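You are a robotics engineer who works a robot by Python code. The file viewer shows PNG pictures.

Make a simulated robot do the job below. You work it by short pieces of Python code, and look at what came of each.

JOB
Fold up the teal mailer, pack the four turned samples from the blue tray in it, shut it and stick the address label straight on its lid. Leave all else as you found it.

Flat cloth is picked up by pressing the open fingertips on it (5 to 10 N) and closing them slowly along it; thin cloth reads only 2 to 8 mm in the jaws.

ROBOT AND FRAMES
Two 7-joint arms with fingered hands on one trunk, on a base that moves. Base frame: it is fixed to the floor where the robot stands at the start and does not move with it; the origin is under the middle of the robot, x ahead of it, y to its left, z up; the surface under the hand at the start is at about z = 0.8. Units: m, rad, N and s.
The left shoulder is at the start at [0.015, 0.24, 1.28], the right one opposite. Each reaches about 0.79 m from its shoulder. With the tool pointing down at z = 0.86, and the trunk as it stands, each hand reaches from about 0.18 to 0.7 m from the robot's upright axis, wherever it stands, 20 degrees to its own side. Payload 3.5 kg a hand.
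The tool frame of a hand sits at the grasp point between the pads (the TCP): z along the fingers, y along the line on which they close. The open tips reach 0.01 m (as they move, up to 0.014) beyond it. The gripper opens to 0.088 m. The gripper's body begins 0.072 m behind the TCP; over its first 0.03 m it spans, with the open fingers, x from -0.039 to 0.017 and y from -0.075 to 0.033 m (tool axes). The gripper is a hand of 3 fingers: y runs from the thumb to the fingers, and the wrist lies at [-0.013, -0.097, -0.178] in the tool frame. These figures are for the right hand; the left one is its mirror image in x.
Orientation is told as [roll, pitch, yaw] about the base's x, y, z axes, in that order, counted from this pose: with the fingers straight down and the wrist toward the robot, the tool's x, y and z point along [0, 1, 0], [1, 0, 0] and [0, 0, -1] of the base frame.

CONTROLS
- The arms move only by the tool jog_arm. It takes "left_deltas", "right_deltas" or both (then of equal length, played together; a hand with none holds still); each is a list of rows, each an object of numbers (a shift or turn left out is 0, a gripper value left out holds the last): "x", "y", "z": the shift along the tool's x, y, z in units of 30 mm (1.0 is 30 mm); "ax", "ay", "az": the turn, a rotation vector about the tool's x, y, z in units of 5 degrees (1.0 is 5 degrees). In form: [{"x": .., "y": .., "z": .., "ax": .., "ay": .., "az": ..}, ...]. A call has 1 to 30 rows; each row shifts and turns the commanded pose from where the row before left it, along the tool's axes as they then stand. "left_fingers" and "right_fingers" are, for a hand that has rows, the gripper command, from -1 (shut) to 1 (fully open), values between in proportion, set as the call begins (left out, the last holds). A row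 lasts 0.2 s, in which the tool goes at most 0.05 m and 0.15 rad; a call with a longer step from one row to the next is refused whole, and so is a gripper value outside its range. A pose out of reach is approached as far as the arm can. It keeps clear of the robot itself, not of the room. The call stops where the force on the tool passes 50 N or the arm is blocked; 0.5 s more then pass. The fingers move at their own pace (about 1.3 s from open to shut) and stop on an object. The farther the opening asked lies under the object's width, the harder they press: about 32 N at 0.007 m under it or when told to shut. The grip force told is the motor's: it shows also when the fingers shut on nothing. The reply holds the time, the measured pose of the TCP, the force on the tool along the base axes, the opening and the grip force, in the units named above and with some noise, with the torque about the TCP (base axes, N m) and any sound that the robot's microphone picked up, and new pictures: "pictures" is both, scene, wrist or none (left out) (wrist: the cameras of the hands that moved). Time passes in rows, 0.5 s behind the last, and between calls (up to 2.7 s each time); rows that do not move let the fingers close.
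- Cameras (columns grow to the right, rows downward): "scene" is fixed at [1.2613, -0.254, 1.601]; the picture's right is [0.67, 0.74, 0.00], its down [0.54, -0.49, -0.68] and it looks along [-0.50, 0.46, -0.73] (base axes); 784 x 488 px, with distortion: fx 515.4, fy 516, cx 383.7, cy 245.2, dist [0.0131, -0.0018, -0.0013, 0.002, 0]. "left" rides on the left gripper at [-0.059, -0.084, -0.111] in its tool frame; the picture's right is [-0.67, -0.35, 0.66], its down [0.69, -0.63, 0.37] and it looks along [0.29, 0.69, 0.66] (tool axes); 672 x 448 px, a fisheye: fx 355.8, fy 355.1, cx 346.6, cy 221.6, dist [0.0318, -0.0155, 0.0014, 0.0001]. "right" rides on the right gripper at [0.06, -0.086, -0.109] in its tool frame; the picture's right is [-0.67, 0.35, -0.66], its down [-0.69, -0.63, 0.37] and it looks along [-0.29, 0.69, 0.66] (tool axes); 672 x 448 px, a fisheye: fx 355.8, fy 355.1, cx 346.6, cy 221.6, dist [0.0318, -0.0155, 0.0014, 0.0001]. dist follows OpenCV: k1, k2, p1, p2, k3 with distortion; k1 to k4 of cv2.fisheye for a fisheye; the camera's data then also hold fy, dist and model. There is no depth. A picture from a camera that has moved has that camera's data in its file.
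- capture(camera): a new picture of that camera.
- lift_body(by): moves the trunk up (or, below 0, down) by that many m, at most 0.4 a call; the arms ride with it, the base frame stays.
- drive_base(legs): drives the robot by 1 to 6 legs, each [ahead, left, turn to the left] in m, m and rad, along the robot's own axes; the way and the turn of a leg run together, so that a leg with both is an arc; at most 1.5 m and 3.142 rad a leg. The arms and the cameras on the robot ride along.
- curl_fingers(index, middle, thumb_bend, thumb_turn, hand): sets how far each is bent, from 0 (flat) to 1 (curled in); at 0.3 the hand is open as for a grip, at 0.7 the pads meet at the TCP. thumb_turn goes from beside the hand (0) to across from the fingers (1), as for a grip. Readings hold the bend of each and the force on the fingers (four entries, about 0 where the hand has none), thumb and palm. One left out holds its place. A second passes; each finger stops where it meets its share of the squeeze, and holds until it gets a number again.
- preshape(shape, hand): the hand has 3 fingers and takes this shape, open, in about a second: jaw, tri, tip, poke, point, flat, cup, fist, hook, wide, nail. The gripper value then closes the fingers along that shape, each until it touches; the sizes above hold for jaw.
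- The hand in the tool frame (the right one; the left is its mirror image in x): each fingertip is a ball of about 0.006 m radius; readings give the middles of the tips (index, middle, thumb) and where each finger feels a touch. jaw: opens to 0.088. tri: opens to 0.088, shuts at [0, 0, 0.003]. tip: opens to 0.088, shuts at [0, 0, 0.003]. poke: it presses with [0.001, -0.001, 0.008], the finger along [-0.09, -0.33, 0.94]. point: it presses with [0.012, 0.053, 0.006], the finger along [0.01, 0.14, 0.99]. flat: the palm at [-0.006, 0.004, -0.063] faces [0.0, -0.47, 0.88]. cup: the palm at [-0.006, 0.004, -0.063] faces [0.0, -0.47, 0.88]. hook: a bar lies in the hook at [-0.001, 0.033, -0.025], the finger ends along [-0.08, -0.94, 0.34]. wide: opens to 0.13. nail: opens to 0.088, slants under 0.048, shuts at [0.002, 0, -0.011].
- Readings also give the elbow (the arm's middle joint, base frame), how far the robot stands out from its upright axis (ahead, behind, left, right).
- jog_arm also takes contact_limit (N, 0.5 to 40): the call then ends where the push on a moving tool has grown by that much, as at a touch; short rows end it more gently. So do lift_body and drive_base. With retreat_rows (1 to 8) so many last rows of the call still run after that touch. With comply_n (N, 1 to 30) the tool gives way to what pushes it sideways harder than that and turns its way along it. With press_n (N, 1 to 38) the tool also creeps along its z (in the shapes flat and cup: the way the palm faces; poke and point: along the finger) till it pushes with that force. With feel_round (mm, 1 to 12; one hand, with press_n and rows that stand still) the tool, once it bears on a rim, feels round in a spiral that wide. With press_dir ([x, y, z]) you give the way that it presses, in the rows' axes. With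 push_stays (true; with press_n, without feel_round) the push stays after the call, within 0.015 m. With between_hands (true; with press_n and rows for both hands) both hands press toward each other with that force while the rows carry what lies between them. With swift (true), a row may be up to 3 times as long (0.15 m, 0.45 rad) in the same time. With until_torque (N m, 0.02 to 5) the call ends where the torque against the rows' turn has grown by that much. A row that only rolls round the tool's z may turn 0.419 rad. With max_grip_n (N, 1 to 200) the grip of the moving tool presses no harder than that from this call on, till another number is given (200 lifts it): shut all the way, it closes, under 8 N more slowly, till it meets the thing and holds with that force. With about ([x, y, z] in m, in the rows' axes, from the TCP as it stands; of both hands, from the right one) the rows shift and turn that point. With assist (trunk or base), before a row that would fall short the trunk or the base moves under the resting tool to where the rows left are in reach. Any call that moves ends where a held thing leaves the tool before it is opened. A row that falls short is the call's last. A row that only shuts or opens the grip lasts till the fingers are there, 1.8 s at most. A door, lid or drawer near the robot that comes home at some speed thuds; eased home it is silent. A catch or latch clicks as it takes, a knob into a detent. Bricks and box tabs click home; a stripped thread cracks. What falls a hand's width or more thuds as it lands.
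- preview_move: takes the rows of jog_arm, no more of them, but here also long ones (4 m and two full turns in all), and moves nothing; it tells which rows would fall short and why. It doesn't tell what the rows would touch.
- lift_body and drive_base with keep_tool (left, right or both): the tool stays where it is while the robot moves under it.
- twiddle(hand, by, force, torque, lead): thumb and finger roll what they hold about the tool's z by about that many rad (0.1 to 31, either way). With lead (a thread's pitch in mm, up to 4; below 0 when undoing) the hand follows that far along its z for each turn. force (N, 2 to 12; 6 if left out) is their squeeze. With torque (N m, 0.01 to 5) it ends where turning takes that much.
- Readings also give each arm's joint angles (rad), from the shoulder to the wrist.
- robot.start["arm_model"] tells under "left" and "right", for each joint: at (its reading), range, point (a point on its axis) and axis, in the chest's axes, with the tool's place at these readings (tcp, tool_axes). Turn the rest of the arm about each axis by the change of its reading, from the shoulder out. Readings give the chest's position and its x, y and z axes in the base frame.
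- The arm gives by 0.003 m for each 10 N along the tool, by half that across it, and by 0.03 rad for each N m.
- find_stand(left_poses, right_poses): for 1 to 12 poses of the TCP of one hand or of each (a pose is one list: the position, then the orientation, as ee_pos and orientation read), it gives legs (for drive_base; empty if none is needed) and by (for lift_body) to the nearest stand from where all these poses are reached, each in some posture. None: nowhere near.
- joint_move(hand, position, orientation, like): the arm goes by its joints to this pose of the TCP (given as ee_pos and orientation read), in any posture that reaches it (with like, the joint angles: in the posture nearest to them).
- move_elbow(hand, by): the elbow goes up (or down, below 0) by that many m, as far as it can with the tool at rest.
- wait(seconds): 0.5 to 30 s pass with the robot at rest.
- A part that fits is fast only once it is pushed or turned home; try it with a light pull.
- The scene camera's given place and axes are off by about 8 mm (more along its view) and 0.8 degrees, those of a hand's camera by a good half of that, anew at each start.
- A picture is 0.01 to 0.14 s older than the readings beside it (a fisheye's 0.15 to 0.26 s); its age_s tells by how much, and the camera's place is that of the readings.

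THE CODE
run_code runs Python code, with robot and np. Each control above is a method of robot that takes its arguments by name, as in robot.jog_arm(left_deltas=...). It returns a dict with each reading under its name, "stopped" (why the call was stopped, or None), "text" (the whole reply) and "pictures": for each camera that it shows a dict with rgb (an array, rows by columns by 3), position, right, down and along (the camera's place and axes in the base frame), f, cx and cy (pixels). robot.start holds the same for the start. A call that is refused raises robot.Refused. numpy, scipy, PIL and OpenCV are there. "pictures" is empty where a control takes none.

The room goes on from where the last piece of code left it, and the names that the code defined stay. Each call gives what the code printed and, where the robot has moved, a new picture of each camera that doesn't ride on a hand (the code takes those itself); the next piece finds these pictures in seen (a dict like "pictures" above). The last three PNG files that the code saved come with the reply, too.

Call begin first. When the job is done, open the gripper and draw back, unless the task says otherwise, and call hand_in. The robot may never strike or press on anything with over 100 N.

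Request:
begin()

```text
The code runs in /workdir/runs/start0.
time_s: 0.0
left_ee_pos: [0.3145, 0.1333, 0.9634]
left_orientation: [0.001, 0.003, 0.0]
left_contact_force: [0.0, 0.1, 0.2]
left_wrist_torque: [-0.02, -0.03, 0.03]
left_opening: 0.0877
left_gripper_force: 0.0
left_shape: jaw
left_bend: [0.3, 0.3, 0.3, 0.97]
left_finger forces: [0.0, 0.0, 0.1, 0.0, 0.1, 0.0]
left_fingertips: [[-0.0049, 0.0489, 0.0021], [0.0096, 0.0502, 0.0035], [0.0, -0.0501, 0.0014]]
left_joint angles: [-0.155, -0.059, -0.419, 2.421, 0.36, -2.016, 0.864]
left_elbow: [-0.0083, 0.2102, 0.9827]
right_ee_pos: [0.4319, -0.1776, 0.9845]
right_orientation: [-0.001, 0.003, 0.002]
right_contact_force: [0.1, -0.3, 0.4]
right_wrist_torque: [0.02, 0.0, 0.02]
right_opening: 0.0876
right_gripper_force: 0.0
right_shape: jaw
right_bend: [0.3, 0.3, 0.3, 0.97]
right_finger forces: [0.2, 0.1, 0.2, 0.0, 0.1, 0.0]
right_fingertips: [[0.0049, 0.0495, 0.0024], [-0.0089, 0.05, 0.0033], [-0.0005, -0.0503, 0.0013]]
right_joint angles: [0.265, 0.199, -0.218, 2.133, 0.759, -2.086, 1.061]
right_elbow: [0.1252, -0.2901, 0.9982]
trunk travel left (down, up): [-0.354, 0.1]
robot x, y, heading: [-0.0004, -0.0055, -0.001]
stands out: [0.496, 0.23, 0.298, 0.349]
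chest position: [-0.0206, -0.0004, 1.2803]
chest axes: [[0.9996, 0.0, -0.0292], [0.0, 1.0, 0.0003], [0.0292, -0.0003, 0.9996]]
at 0 s; pictures: scene
```

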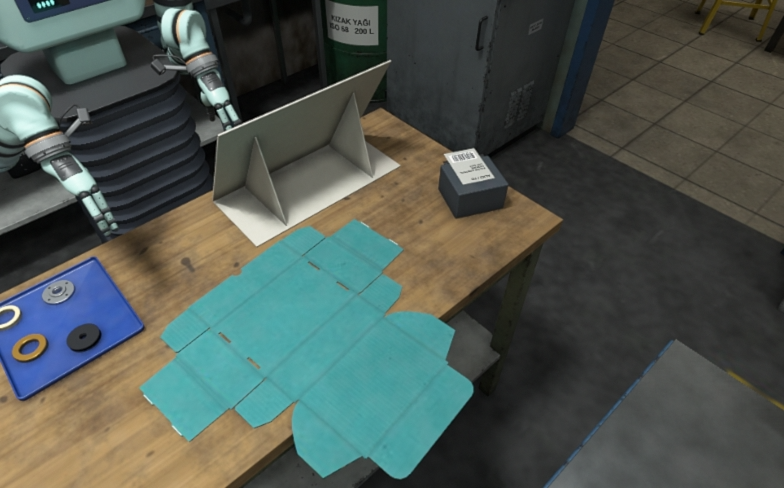

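```python
import cv2, json
from PIL import Image
print(robot.start.keys())
for k,v in robot.start.items():
    if k not in('pictures','text'): print(k, v)
r=robot.capture('scene'); 
p=r['pictures']['scene']; print({k:v for k,v in p.items() if k!='rgb'})
S0=p
Image.fromarray(p['rgb']).resize((784*2,488*2),Image.LANCZOS).save('scene2.png')
for c in('left','right'):
    r=robot.capture(c); p=r['pictures'][c]; print({k:v for k,v in p.items() if k!='rgb'})
    Image.fromarray(p['rgb']).resize((672*2,448*2),Image.LANCZOS).save(c+'.png')
```

```text
dict_keys(['stopped', 'text', 'time_s', 'left_ee_pos', 'left_orientation', 'left_contact_force', 'left_wrist_torque', 'left_opening', 'left_gripper_force', 'left_shape', 'left_bend', 'left_finger forces', 'left_fingertips', 'left_joint angles', 'left_elbow', 'right_ee_pos', 'right_orientation', 'right_contact_force', 'right_wrist_torque', 'right_opening', 'right_gripper_force', 'right_shape', 'right_bend', 'right_finger forces', 'right_fingertips', 'right_joint angles', 'right_elbow', 'trunk travel left (down, up)', 'robot x, y, heading', 'stands out', 'chest position', 'chest axes', 'pictures', 'arm_model'])
stopped None
time_s 0.0
left_ee_pos [0.3145, 0.1333, 0.9634]
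left_orientation [0.001, 0.003, 0.0]
left_contact_force [0.0, 0.1, 0.2]
left_wrist_torque [-0.02, -0.03, 0.03]
left_opening 0.0877
left_gripper_force 0.0
left_shape jaw
left_bend [0.3, 0.3, 0.3, 0.97]
left_finger forces [0.0, 0.0, 0.1, 0.0, 0.1, 0.0]
left_fingertips [[-0.0049, 0.0489, 0.0021], [0.0096, 0.0502, 0.0035], [0.0, -0.0501, 0.0014]]
left_joint angles [-0.155, -0.059, -0.419, 2.421, 0.36, -2.016, 0.864]
left_elbow [-0.0083, 0.2102, 0.9827]
right_ee_pos [0.4319, -0.1776, 0.9845]
right_orientation [-0.001, 0.003, 0.002]
right_contact_force [0.1, -0.3, 0.4]
right_wrist_torque [0.02, 0.0, 0.02]
right_opening 0.0876
right_gripper_force 0.0
right_shape jaw
right_bend [0.3, 0.3, 0.3, 0.97]
right_finger forces [0.2, 0.1, 0.2, 0.0, 0.1, 0.0]
right_fingertips [[0.0049, 0.0495, 0.0024], [-0.0089, 0.05, 0.0033], [-0.0005, -0.0503, 0.0013]]
right_joint angles [0.265, 0.199, -0.218, 2.133, 0.759, -2.086, 1.061]
right_elbow [0.1252, -0.2901, 0.9982]
trunk travel left (down, up) [-0.354, 0.1]
robot x, y, heading [-0.0004, -0.0055, -0.001]
stands out [0.496, 0.23, 0.298, 0.349]
chest position [-0.0206, -0.0004, 1.2803]
chest axes [[0.9996, 0.0, -0.0292], [0.0, 1.0, 0.0003], [0.0292, -0.0003, 0.9996]]
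arm_model {'left': {'at': [-0.15603, -0.05864, -0.41818, 2.4213, 0.35901, -2.01533, 0.86464], 'range': [[-1.15192, 2.96706], [-0.40143, 2.56563], [-2.56563, 2.56563], [0.03491, 2.51327], [-2.86234, 2.86234], [-2.86234, 2.86234], [-3.00197, 3.00197]], 'point': [[0.0388, 0.1734, 0.0011], [0.0357, 0.2407, 0.0013], [0.0227, 0.2351, -0.0879], [0.0189, 0.2115, -0.2993], [0.102, 0.1848, -0.2595], [0.2417, 0.1474, -0.1296], [0.2761, 0.1474, -0.1726]], 'axis': [[0.0003, -0.9554, -0.2952], [0.988, 0.0459, -0.1476], [0.1446, 0.0622, 0.9875], [-0.3514, -0.9297, 0.11], [-0.7188, 0.1926, -0.668], [-0.8269, -0.5619, -0.021], [-0.6248, 0.0002, 0.7808]], 'slides': [False, False, False, False, False, False, False], 'tcp': [0.3437, 0.1346, -0.3045], 'tool_axes': [[0.0, 1.0, -0.0003], [0.9996, 0.0, 0.0291], [0.0291, -0.0003, -0.9996]]}, 'right': {'at': [0.26546, 0.19932, -0.21747, 2.13192, 0.75887, -2.08567, 1.06151], 'range': [[-1.15192, 2.96706], [-0.40143, 2.56563], [-2.56563, 2.56563], [0.03491, 2.51327], [-2.86234, 2.86234], [-2.86234, 2.86234], [-3.00197, 3.00197]], 'point': [[0.0388, -0.1726, 0.0012], [0.044, -0.2398, 0.0019], [0.0677, -0.2568, -0.0836], [0.15, -0.2881, -0.2773], [0.2305, -0.2569, -0.2356], [0.3575, -0.1903, -0.1044], [0.3919, -0.1903, -0.1474]], 'axis': [[-0.0003, -0.9553, 0.2958], [-0.9647, -0.0776, -0.2515], [0.2619, -0.188, -0.9466], [0.2336, -0.9393, 0.2512], [0.6533, 0.343, 0.6749], [0.9027, -0.4225, 0.082], [0.6247, -0.0007, -0.7809]], 'slides': [False, False, False, False, False, False, False], 'tcp': [0.4595, -0.1777, -0.2794], 'tool_axes': [[0.0004, 1.0, -0.0006], [0.9996, -0.0004, 0.029], [0.029, -0.0006, -0.9996]]}}
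Traceback (most recent call last):
  File "code1", line 7, in <module>
    r=robot.capture('scene');
TypeError: Robot.__getattr__.<locals>.call() takes 0 positional arguments but 1 was given
at 0 s; pictures: none, as the robot has not moved
```

```python
r=robot.capture(camera='scene'); 
p=r['pictures']['scene']; print({k:v for k,v in p.items() if k!='rgb'})
S0=p
Image.fromarray(p['rgb']).resize((784*2,488*2),Image.LANCZOS).save('scene2.png')
for c in('left','right'):
    r=robot.capture(camera=c); p=r['pictures'][c]; print({k:v for k,v in p.items() if k!='rgb'})
    Image.fromarray(p['rgb']).resize((672*2,448*2),Image.LANCZOS).save(c+'.png')
print(r['text'])
import time
```

```text
{'position': array([ 1.2613, -0.254 ,  1.601 ]), 'right': array([0.6728, 0.7398, 0.    ]), 'down': array([ 0.5437, -0.4944, -0.6783]), 'along': array([-0.5018,  0.4563, -0.7348]), 'f': 515.4, 'cx': 383.7, 'cy': 245.2, 'fy': 516.0, 'dist': array([ 0.0131, -0.0018, -0.0013,  0.002 ,  0.    ]), 'model': 'radial', 'age_s': 0.118}
{'position': array([0.2303, 0.075 , 1.0742]), 'right': array([-0.3479, -0.6692, -0.6566]), 'down': array([-0.6306,  0.6853, -0.3643]), 'along': array([ 0.6937,  0.2874, -0.6604]), 'f': 355.8, 'cx': 346.6, 'cy': 221.6, 'fy': 355.1, 'dist': array([ 0.0318, -0.0155,  0.0014,  0.0001]), 'model': 'fisheye', 'age_s': 0.163}
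{'position': array([ 0.3461, -0.117 ,  1.0948]), 'right': array([ 0.3495, -0.6693,  0.6556]), 'down': array([-0.6299, -0.6858, -0.3644]), 'along': array([ 0.6936, -0.2857, -0.6613]), 'f': 355.8, 'cx': 346.6, 'cy': 221.6, 'fy': 355.1, 'dist': array([ 0.0318, -0.0155,  0.0014,  0.0001]), 'model': 'fisheye', 'age_s': 0.187}
taken
at 0 s; pictures: scene2.png, left.png, right.png
```

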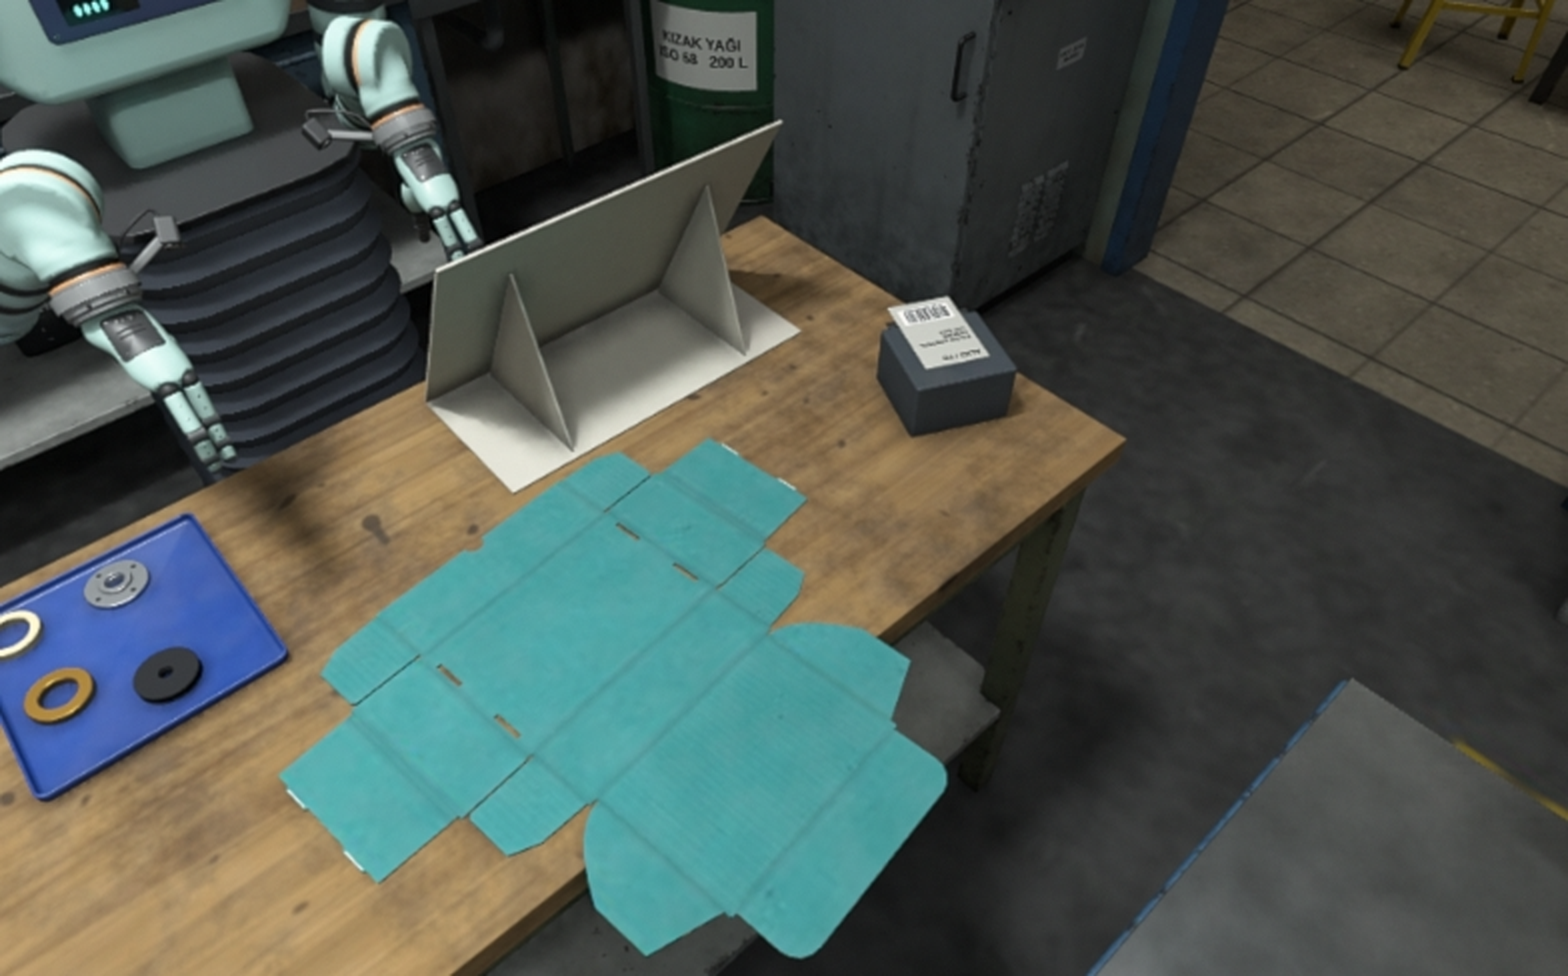

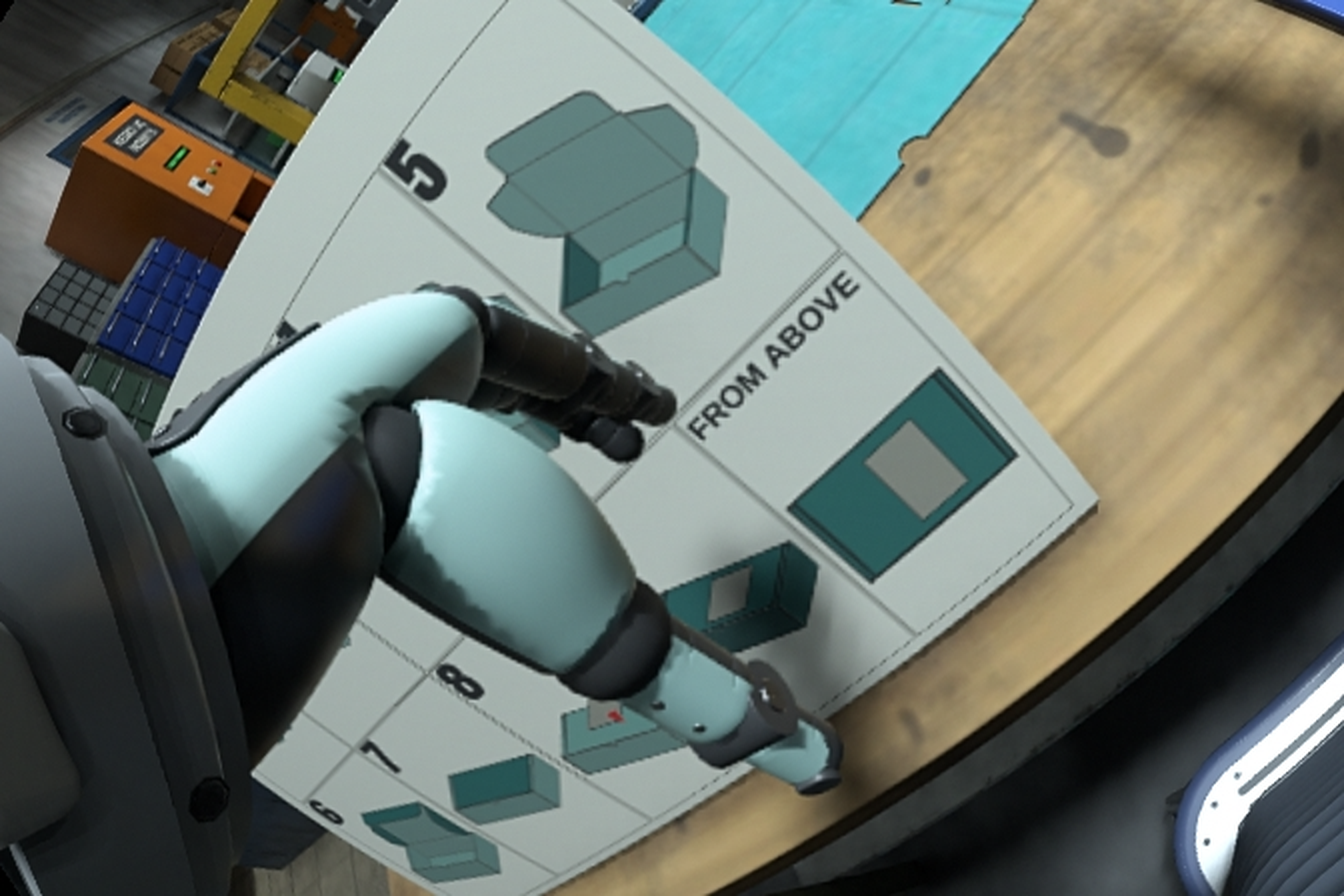

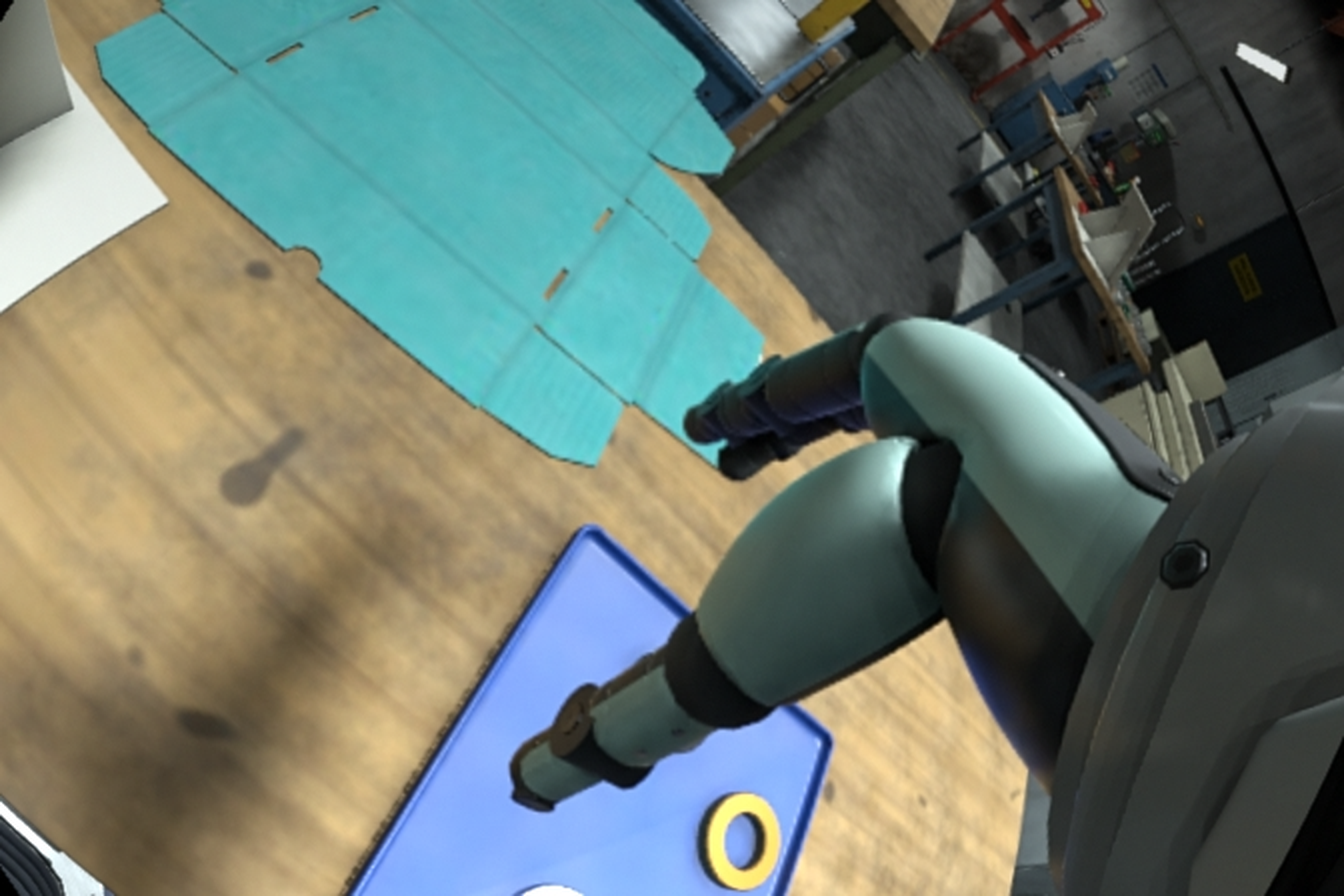

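```python
lib = r'''
import numpy as np, cv2
from PIL import Image, ImageDraw
from scipy.spatial.transform import Rotation as Rot
np.set_printoptions(precision=4,suppress=True,linewidth=160)
R0=np.array([[0,1,0],[1,0,0],[0,0,-1.]]).T
def rpy2R(o): return Rot.from_euler('xyz',o).as_matrix()@R0
def R2rpy(R): return Rot.from_matrix(R@R0.T).as_euler('xyz')
def A(x): return np.array(x,float)
def unit(v): v=A(v); return v/np.linalg.norm(v)
def camR(p): return np.array([p['right'],p['down'],p['along']])
def Kmat(p): return np.array([[p['f'],0,p['cx']],[0,p.get('fy',p['f']),p['cy']],[0,0,1.]])
def rays(p,uv):
    uv=A(uv).reshape(-1,1,2)
    if p['model']=='fisheye':
        m=(uv.reshape(-1,2)-[p['cx'],p['cy']])/[p['f'],p['fy']]
        td=np.linalg.norm(m,axis=1); t=td.copy(); k=p['dist']
        for _ in range(10):
            f=t*(1+k[0]*t**2+k[1]*t**4+k[2]*t**6+k[3]*t**8)-td
            t-=f/(1+3*k[0]*t**2+5*k[1]*t**4+7*k[2]*t**6+9*k[3]*t**8)
        d=np.c_[m/np.maximum(td,1e-9)[:,None]*np.sin(t)[:,None],np.cos(t)]
    else:
        n=cv2.undistortPoints(uv,Kmat(p),A(p['dist'])).reshape(-1,2)
        d=np.c_[n,np.ones(len(n))]; d/=np.linalg.norm(d,axis=1)[:,None]
    return d@camR(p)
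def onz(p,uv,z):
    d=rays(p,uv); t=(z-p['position'][2])/d[:,2]
    return (p['position']+d*t[:,None]).squeeze()
def onplane(p,uv,p0,n):
    d=rays(p,uv); t=((A(p0)-p['position'])@A(n))/(d@A(n))
    return (p['position']+d*t[:,None]).squeeze()
def proj(p,P):
    c=(A(P).reshape(-1,3)-p['position'])@camR(p).T
    k=p['dist']
    if p['model']=='fisheye':
        rr=np.hypot(c[:,0],c[:,1]); t=np.arctan2(rr,c[:,2])
        td=t*(1+k[0]*t**2+k[1]*t**4+k[2]*t**6+k[3]*t**8)
        m=c[:,:2]/np.maximum(rr,1e-12)[:,None]*td[:,None]
    else:
        x=c[:,0]/c[:,2]; y=c[:,1]/c[:,2]; r2=x*x+y*y; g=1+k[0]*r2+k[1]*r2**2+k[4]*r2**3
        m=np.c_[x*g+2*k[2]*x*y+k[3]*(r2+2*x*x), y*g+k[2]*(r2+2*y*y)+2*k[3]*x*y]
    return (m*[p['f'],p['fy']]+[p['cx'],p['cy']]).squeeze()
def tri(obs):
    M=np.zeros((3,3)); b=np.zeros(3); L=[]
    for p,uv in obs:
        d=rays(p,uv)[0]; Q=np.eye(3)-np.outer(d,d); M+=Q; b+=Q@p['position']; L.append((Q,p['position']))
    X=np.linalg.solve(M,b)
    return X,[float(np.linalg.norm(Q@(X-o))) for Q,o in L]
def crop(p,box,s,name,grid=0):
    im=Image.fromarray(p['rgb'] if isinstance(p,dict) else p).crop(box)
    im=im.resize((int(im.width*s),int(im.height*s)),Image.BICUBIC)
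    if grid:
        d=ImageDraw.Draw(im)
        for u in range(-(-box[0]//grid)*grid,box[2],grid):
            x=(u-box[0]+.5)*s; d.line([(x,0),(x,8)],fill=(255,255,0)); d.text((x+2,8),str(u),fill=(255,255,0))
        for v in range(-(-box[1]//grid)*grid,box[3],grid):
            y=(v-box[1]+.5)*s; d.line([(0,y),(8,y)],fill=(255,255,0)); d.text((10,y-4),str(v),fill=(255,255,0))
    if name: im.save(name)
    return im
def ortho(p,o,ex,ey,w,h,res=0.0005):
    # picture of a plane: o top-left corner, ex to the right, ey downward
    nx,ny=int(w/res),int(h/res)
    X,Y=np.meshgrid(np.arange(nx)*res,np.arange(ny)*res)
    P=A(o)+X[...,None]*A(ex)+Y[...,None]*A(ey)
    uv=proj(p,P.reshape(-1,3)).reshape(ny,nx,2).astype(np.float32)
    return cv2.remap(p['rgb'],uv[...,0],uv[...,1],cv2.INTER_CUBIC)
def top(p,x0,x1,y0,y1,z,name=None,res=0.0005,g=0.02):
    # top view: x up, y left
    im=Image.fromarray(ortho(p,[x1,y1,z],[0,-1,0],[-1,0,0],y1-y0,x1-x0,res))
    d=ImageDraw.Draw(im)
    xs=np.arange(np.ceil(x0/g),np.floor(x1/g)+1)*g; ys=np.arange(np.ceil(y0/g),np.floor(y1/g)+1)*g
    for x in xs:
        v=(x1-x)/res; d.text((2,v-5),'%.2f'%x,fill=(255,255,0))
        for y in ys:
            u=(y1-y)/res; d.line([(u-2,v),(u+2,v)],fill=(255,0,0)); d.line([(u,v-2),(u,v+2)],fill=(255,0,0))
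    for y in ys: d.text(((y1-y)/res-10,2),'%.2f'%y,fill=(255,255,0))
    if name: im.save(name)
    return im
def persp(p,look,name=None,f=700,W=1200,H=900,up=(0,0,1)):
    # upright pinhole view from camera p toward the point look
    a=unit(A(look)-p['position']); rt=unit(np.cross(a,up)); dn=np.cross(a,rt)
    X,Y=np.meshgrid((np.arange(W)-W/2)/f,(np.arange(H)-H/2)/f)
    P=p['position']+a+X[...,None]*rt+Y[...,None]*dn
    uv=proj(p,P.reshape(-1,3)).reshape(H,W,2).astype(np.float32)
    im=cv2.remap(p['rgb'],uv[...,0],uv[...,1],cv2.INTER_CUBIC)
    if name: Image.fromarray(im).save(name)
    return dict(rgb=im,position=p['position'],right=rt,down=dn,along=a,f=f,fy=f,cx=W/2,cy=H/2,dist=np.zeros(5),model='radial')
'''
open('lib1.py','w').write(lib); exec(lib)
top(S0,0.25,1.15,-0.55,0.65,0.8,'top.png',res=0.0008,g=0.05)
```

```text
at 0 s; pictures: top.png
```

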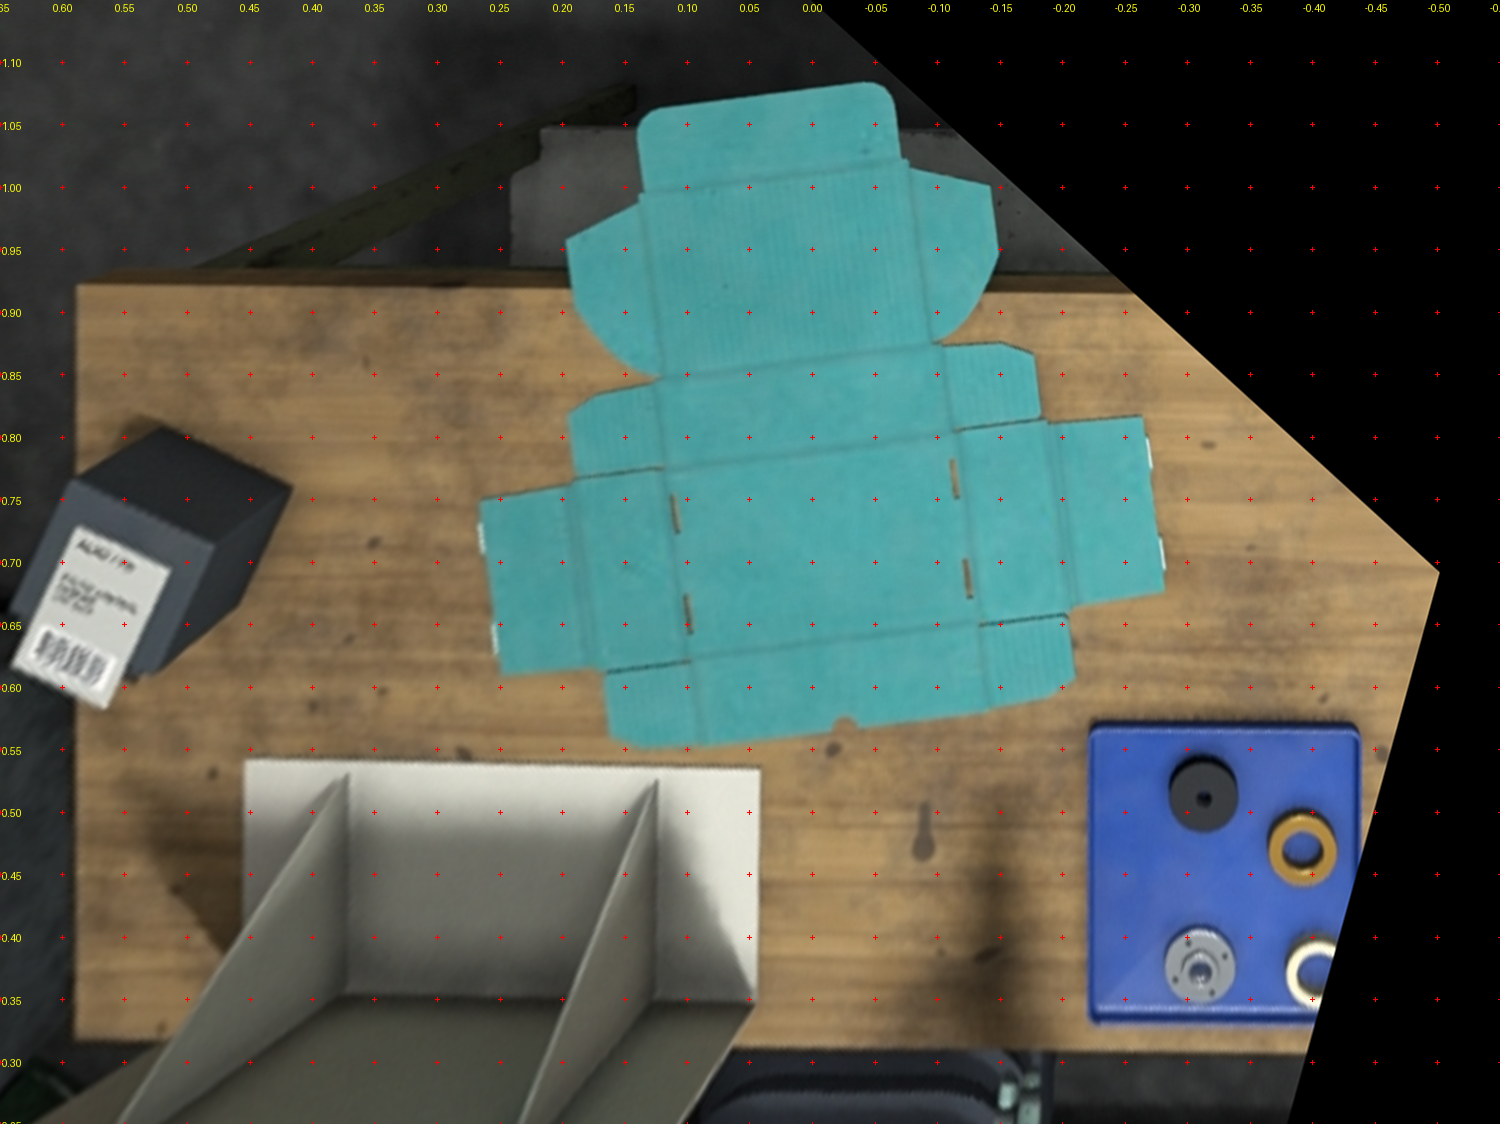

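```python
lib2 = r'''
ST=dict(robot.start) if 'ST' not in globals() else ST
def upd(r):
    for k,v in r.items():
        if k not in('pictures',): ST[k]=v
    return r
def pose(h): return A(ST[h+'_ee_pos']), rpy2R(ST[h+'_orientation'])
def show(hs=('left','right'),r=None):
    if isinstance(hs,str): hs=(hs,)
    if ST.get('stopped'): print('STOPPED:',ST['stopped'])
    for h in hs:
        print(h,'p',ST[h+'_ee_pos'],'o',ST[h+'_orientation'],'F',ST[h+'_contact_force'],'T',ST[h+'_wrist_torque'],'op',ST[h+'_opening'],'gf',ST[h+'_gripper_force'],'ff',ST[h+'_finger forces'])
def extra(r):
    keys=('time_s','left_','right_','trunk travel','robot x','stands out','chest ')
    t=[l for l in r['text'].split('\n') if not l.startswith(keys)]
    if t: print('  >>',' | '.join(t))
def interp(P0,R0_,P1,R1,n):
    w=Rot.from_matrix(R0_.T@R1).as_rotvec()
    return [(P0+(P1-P0)*t, R0_@Rot.from_rotvec(w*t).as_matrix()) for t in np.arange(1,n+1)/n]
def nsteps(P0,Ra,P1,Rb,step,ast):
    return int(max(1,np.ceil(np.linalg.norm(P1-P0)/step-1e-6),np.ceil(Rot.from_matrix(Ra.T@Rb).magnitude()/ast-1e-6)))
def torows(P,R,seq):
    rows=[]
    for P1,R1 in seq:
        d=R.T@(P1-P)/0.03; w=np.degrees(Rot.from_matrix(R.T@R1).as_rotvec())/5
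        rows.append(dict(x=float(d[0]),y=float(d[1]),z=float(d[2]),ax=float(w[0]),ay=float(w[1]),az=float(w[2])))
        P,R=P1,R1
    return rows
def plan(left=None,right=None,step=0.03,ast=0.12):
    W={h:w for h,w in(('left',left),('right',right)) if w is not None}
    for h in W:
        if isinstance(W[h],tuple): W[h]=[W[h]]
    m=max(len(w) for w in W.values())
    cur={h:pose(h) for h in W}; seq={h:[] for h in W}
    for i in range(m):
        tg={}
        for h in W:
            p,R=W[h][min(i,len(W[h])-1)]
            tg[h]=(cur[h][0] if p is None else A(p), cur[h][1] if R is None else A(R))
        n=max(nsteps(*cur[h],*tg[h],step,ast) for h in W)
        for h in W:
            seq[h]+=interp(*cur[h],*tg[h],n); cur[h]=tg[h]
    return {h:torows(*pose(h),seq[h]) for h in W}
def go(left=None,right=None,step=0.03,ast=0.12,quiet=False,still=0,**kw):
    rows=plan(left,right,step,ast)
    for h in rows: rows[h]=rows[h]+[dict(x=0.0)]*still
    n=len(next(iter(rows.values()))); pics=kw.pop('pictures',None)
    for i in range(0,n,30):
        a={h+'_deltas':rows[h][i:i+30] for h in rows}
        if pics and i+30>=n: a['pictures']=pics
        r=upd(robot.jog_arm(**a,**kw)); extra(r)
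        if r['stopped']: break
    if not quiet: show(tuple(rows))
    return r
def prev(left=None,right=None,step=0.1,ast=0.3):
    rows=plan(left,right,step,ast)
    r=robot.preview_move(**{h+'_deltas':rows[h][:30] for h in rows}); print(r['text']); return r
def cap(c): return robot.capture(camera=c)['pictures'][c]
def save(p,name,s=2): Image.fromarray(p['rgb']).resize((int(p['rgb'].shape[1]*s),int(p['rgb'].shape[0]*s)),Image.LANCZOS).save(name)
def Rz(a): return Rot.from_euler('z',a,degrees=True).as_matrix()
def Ry(a): return Rot.from_euler('y',a,degrees=True).as_matrix()
def Rx(a): return Rot.from_euler('x',a,degrees=True).as_matrix()
def Rax(ax,a): return Rot.from_rotvec(unit(ax)*np.radians(a)).as_matrix()
def RZY(z,y):
    z=unit(z); y=unit(A(y)-z*(A(y)@z)); return np.array([np.cross(y,z),y,z]).T
'''
open('lib2.py','w').write(lib2); exec(lib2)
tg=([0.27,0.20,1.10],Rz(0)@R0)
prev(left=tg)
```

```text
left hand would fall short: row 1, 2 (row 1: the arm would meet the robot's body; short by 0.051 m and 0.0 rad; the last pose is in reach with the trunk moved by -0.2 m; with assist the robot looks for a place from which the rows are in reach)
left fingertips at the last pose, as now bent (base frame): [[0.318, 0.196, 1.099], [0.319, 0.21, 1.098], [0.219, 0.201, 1.1]]
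at 0 s; pictures: scene
```

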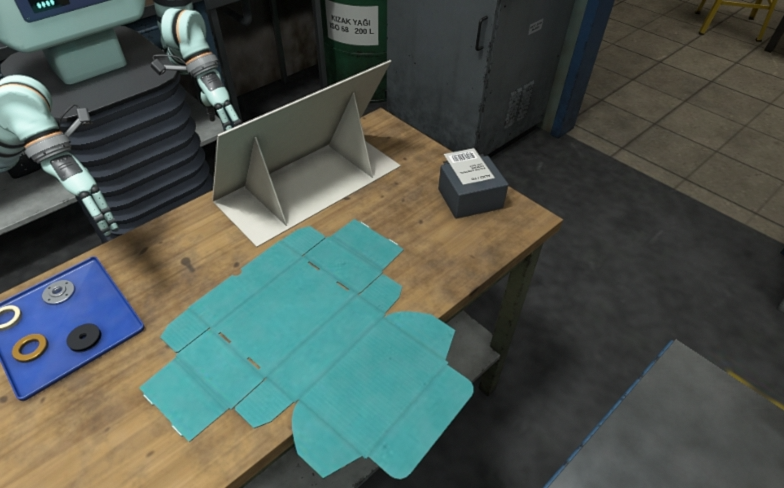

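```python
r=upd(robot.lift_body(by=0.09)); print(r['text'])
L1=cap('left')
prev(left=([0.31,0.36,1.06],R0))
persp(L1,[0.39,0.25,0.9],'l1.png',f=600)
```

```text
time_s: 1.6
left_ee_pos: [0.3146, 0.1352, 1.052]
left_orientation: [0.001, 0.003, 0.0]
left_contact_force: [0.8, -0.7, 0.0]
left_wrist_torque: [-0.03, 0.0, 0.03]
left_opening: 0.0877
left_gripper_force: 0.0
left_shape: jaw
left_bend: [0.3, 0.3, 0.3, 0.97]
left_finger forces: [0.0, 0.0, 0.1, 0.0, 0.0, 0.0]
left_fingertips: [[-0.0049, 0.0489, 0.0021], [0.0096, 0.0502, 0.0035], [0.0, -0.0501, 0.0014]]
left_joint angles: [-0.026, 0.223, -0.527, 2.398, 0.565, -2.115, 1.244]
left_elbow: [0.0268, 0.2902, 1.0759]
right_ee_pos: [0.4319, -0.1773, 1.0744]
right_orientation: [-0.001, 0.003, 0.002]
right_contact_force: [0.8, 0.0, 0.1]
right_wrist_torque: [0.0, -0.03, 0.02]
right_opening: 0.0877
right_gripper_force: 0.0
right_shape: jaw
right_bend: [0.3, 0.3, 0.3, 0.97]
right_finger forces: [0.0, 0.0, 0.0, 0.0, 0.0, 0.0]
right_fingertips: [[0.0049, 0.0495, 0.0024], [-0.0089, 0.05, 0.0033], [-0.0005, -0.0503, 0.0013]]
right_joint angles: [0.216, -0.143, -0.012, 2.091, 0.506, -2.023, 0.667]
right_elbow: [0.1006, -0.192, 1.0868]
trunk travel left (down, up): [-0.444, 0.01]
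robot x, y, heading: [-0.0004, -0.0055, -0.001]
stands out: [0.495, 0.23, 0.363, 0.303]
chest position: [-0.0288, 0.0001, 1.371]
chest axes: [[1.0, 0.0, -0.0011], [0.0, 1.0, -0.0006], [0.0011, 0.0006, 1.0]]
every row is in reach
left fingertips at the last pose, as now bent (base frame): [[0.359, 0.354, 1.061], [0.36, 0.368, 1.06], [0.26, 0.359, 1.062]]
at 2 s; pictures: scene, l1.png
```

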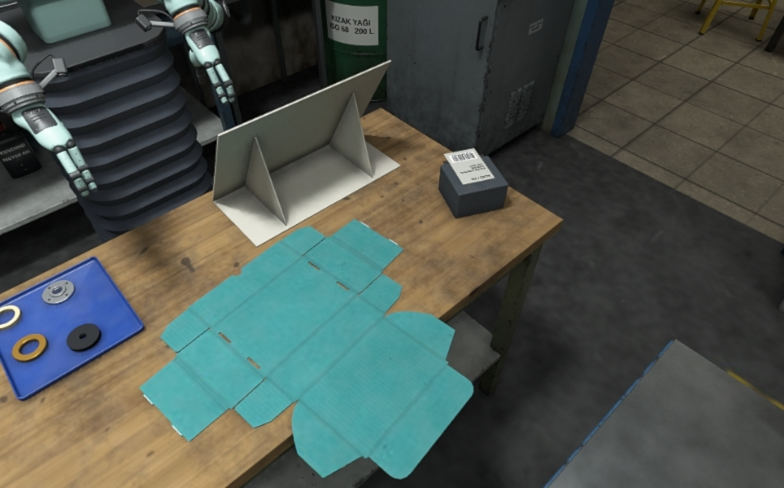

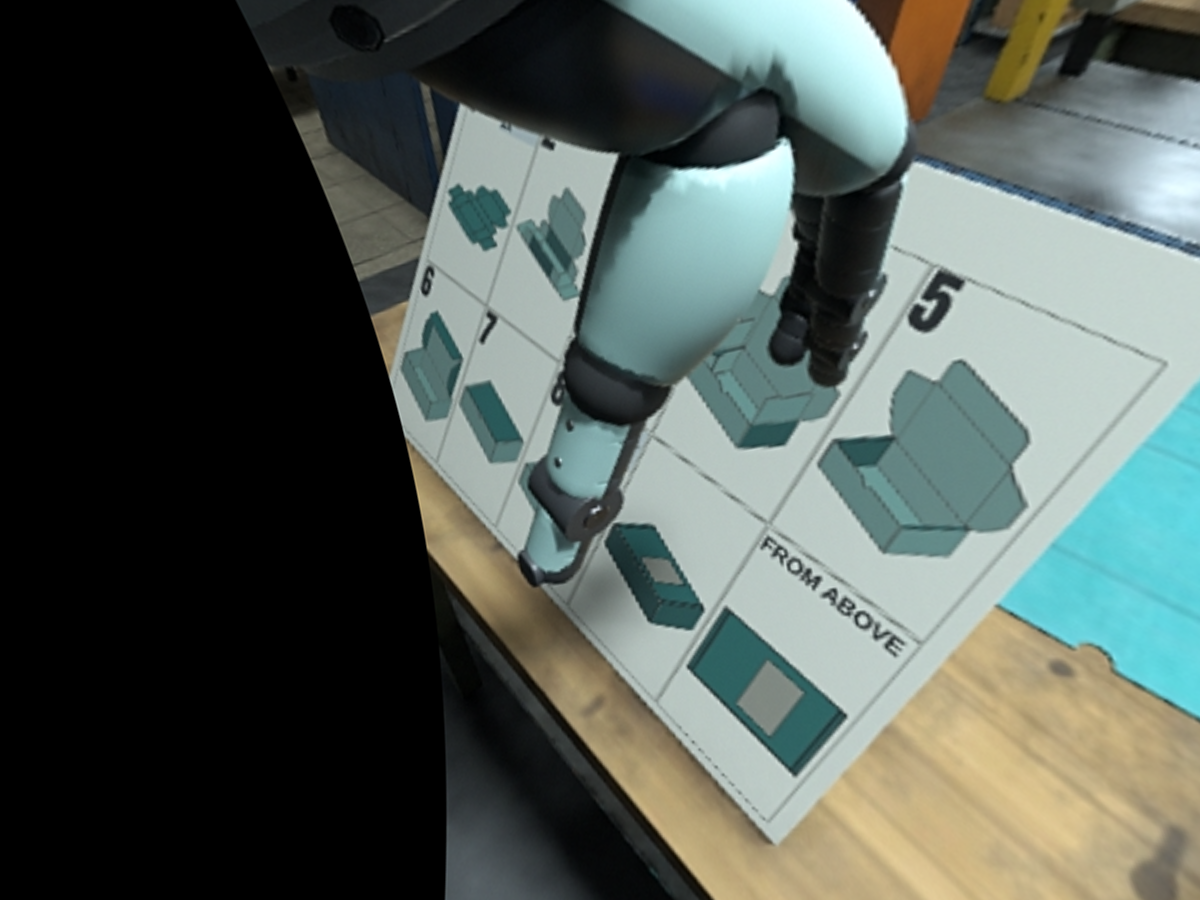

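```python
a=onplane(S0,[219,134],[0,0.042,0],[0,1,0]); b=onplane(S0,[390,61],[0,0.455,0],[0,1,0]); c=onz(S0,[214,202],0.8)
print(a,b,c)
pics=[]
for y in (0.26,0.38,0.47):
    go(left=([0.30,y,1.06],R0)); robot.wait(seconds=0.5); pics.append(cap('left'))
o=A([a[0],0.47,a[2]]); ey=unit(A([c[0],0,c[2]])-A([a[0],0,a[2]]))
for i,p in enumerate(pics):
    Image.fromarray(ortho(p,o-ey*0.02,[0,-1,0],ey,0.45,0.31,0.0003)).save(f'c{i}.png')
```

```text
[0.505  0.042  1.0667] [0.5012 0.455  1.0553] [0.3532 0.0459 0.8   ]
  >> left joints allow a turn about the tool's z of: [5.411, 0.0]
left p [0.3011, 0.2599, 1.0614] o [0.001, 0.001, 0.0] F [-0.8, 0.3, -0.8] T [-0.02, -0.04, -0.05] op 0.0877 gf 0.1 ff [0.0, 0.0, 0.0, 0.1, 0.0, 0.1]
  >> left joints allow a turn about the tool's z of: [4.887, -1.745]
left p [0.2987, 0.3799, 1.0602] o [-0.001, 0.003, 0.0] F [0.0, 0.1, 0.4] T [0.02, -0.01, -0.03] op 0.0877 gf 0.0 ff [0.1, 0.1, 0.2, 0.0, 0.0, 0.1]
  >> left joints allow a turn about the tool's z of: [4.538, -3.665]
left p [0.3022, 0.4697, 1.0634] o [-0.005, -0.008, -0.002] F [-0.4, 0.6, -0.2] T [0.01, 0.0, 0.02] op 0.0877 gf 0.1 ff [0.0, 0.1, 0.1, 0.1, 0.0, 0.1]
at 8 s; pictures: scene, c0.png, c1.png, c2.png
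```

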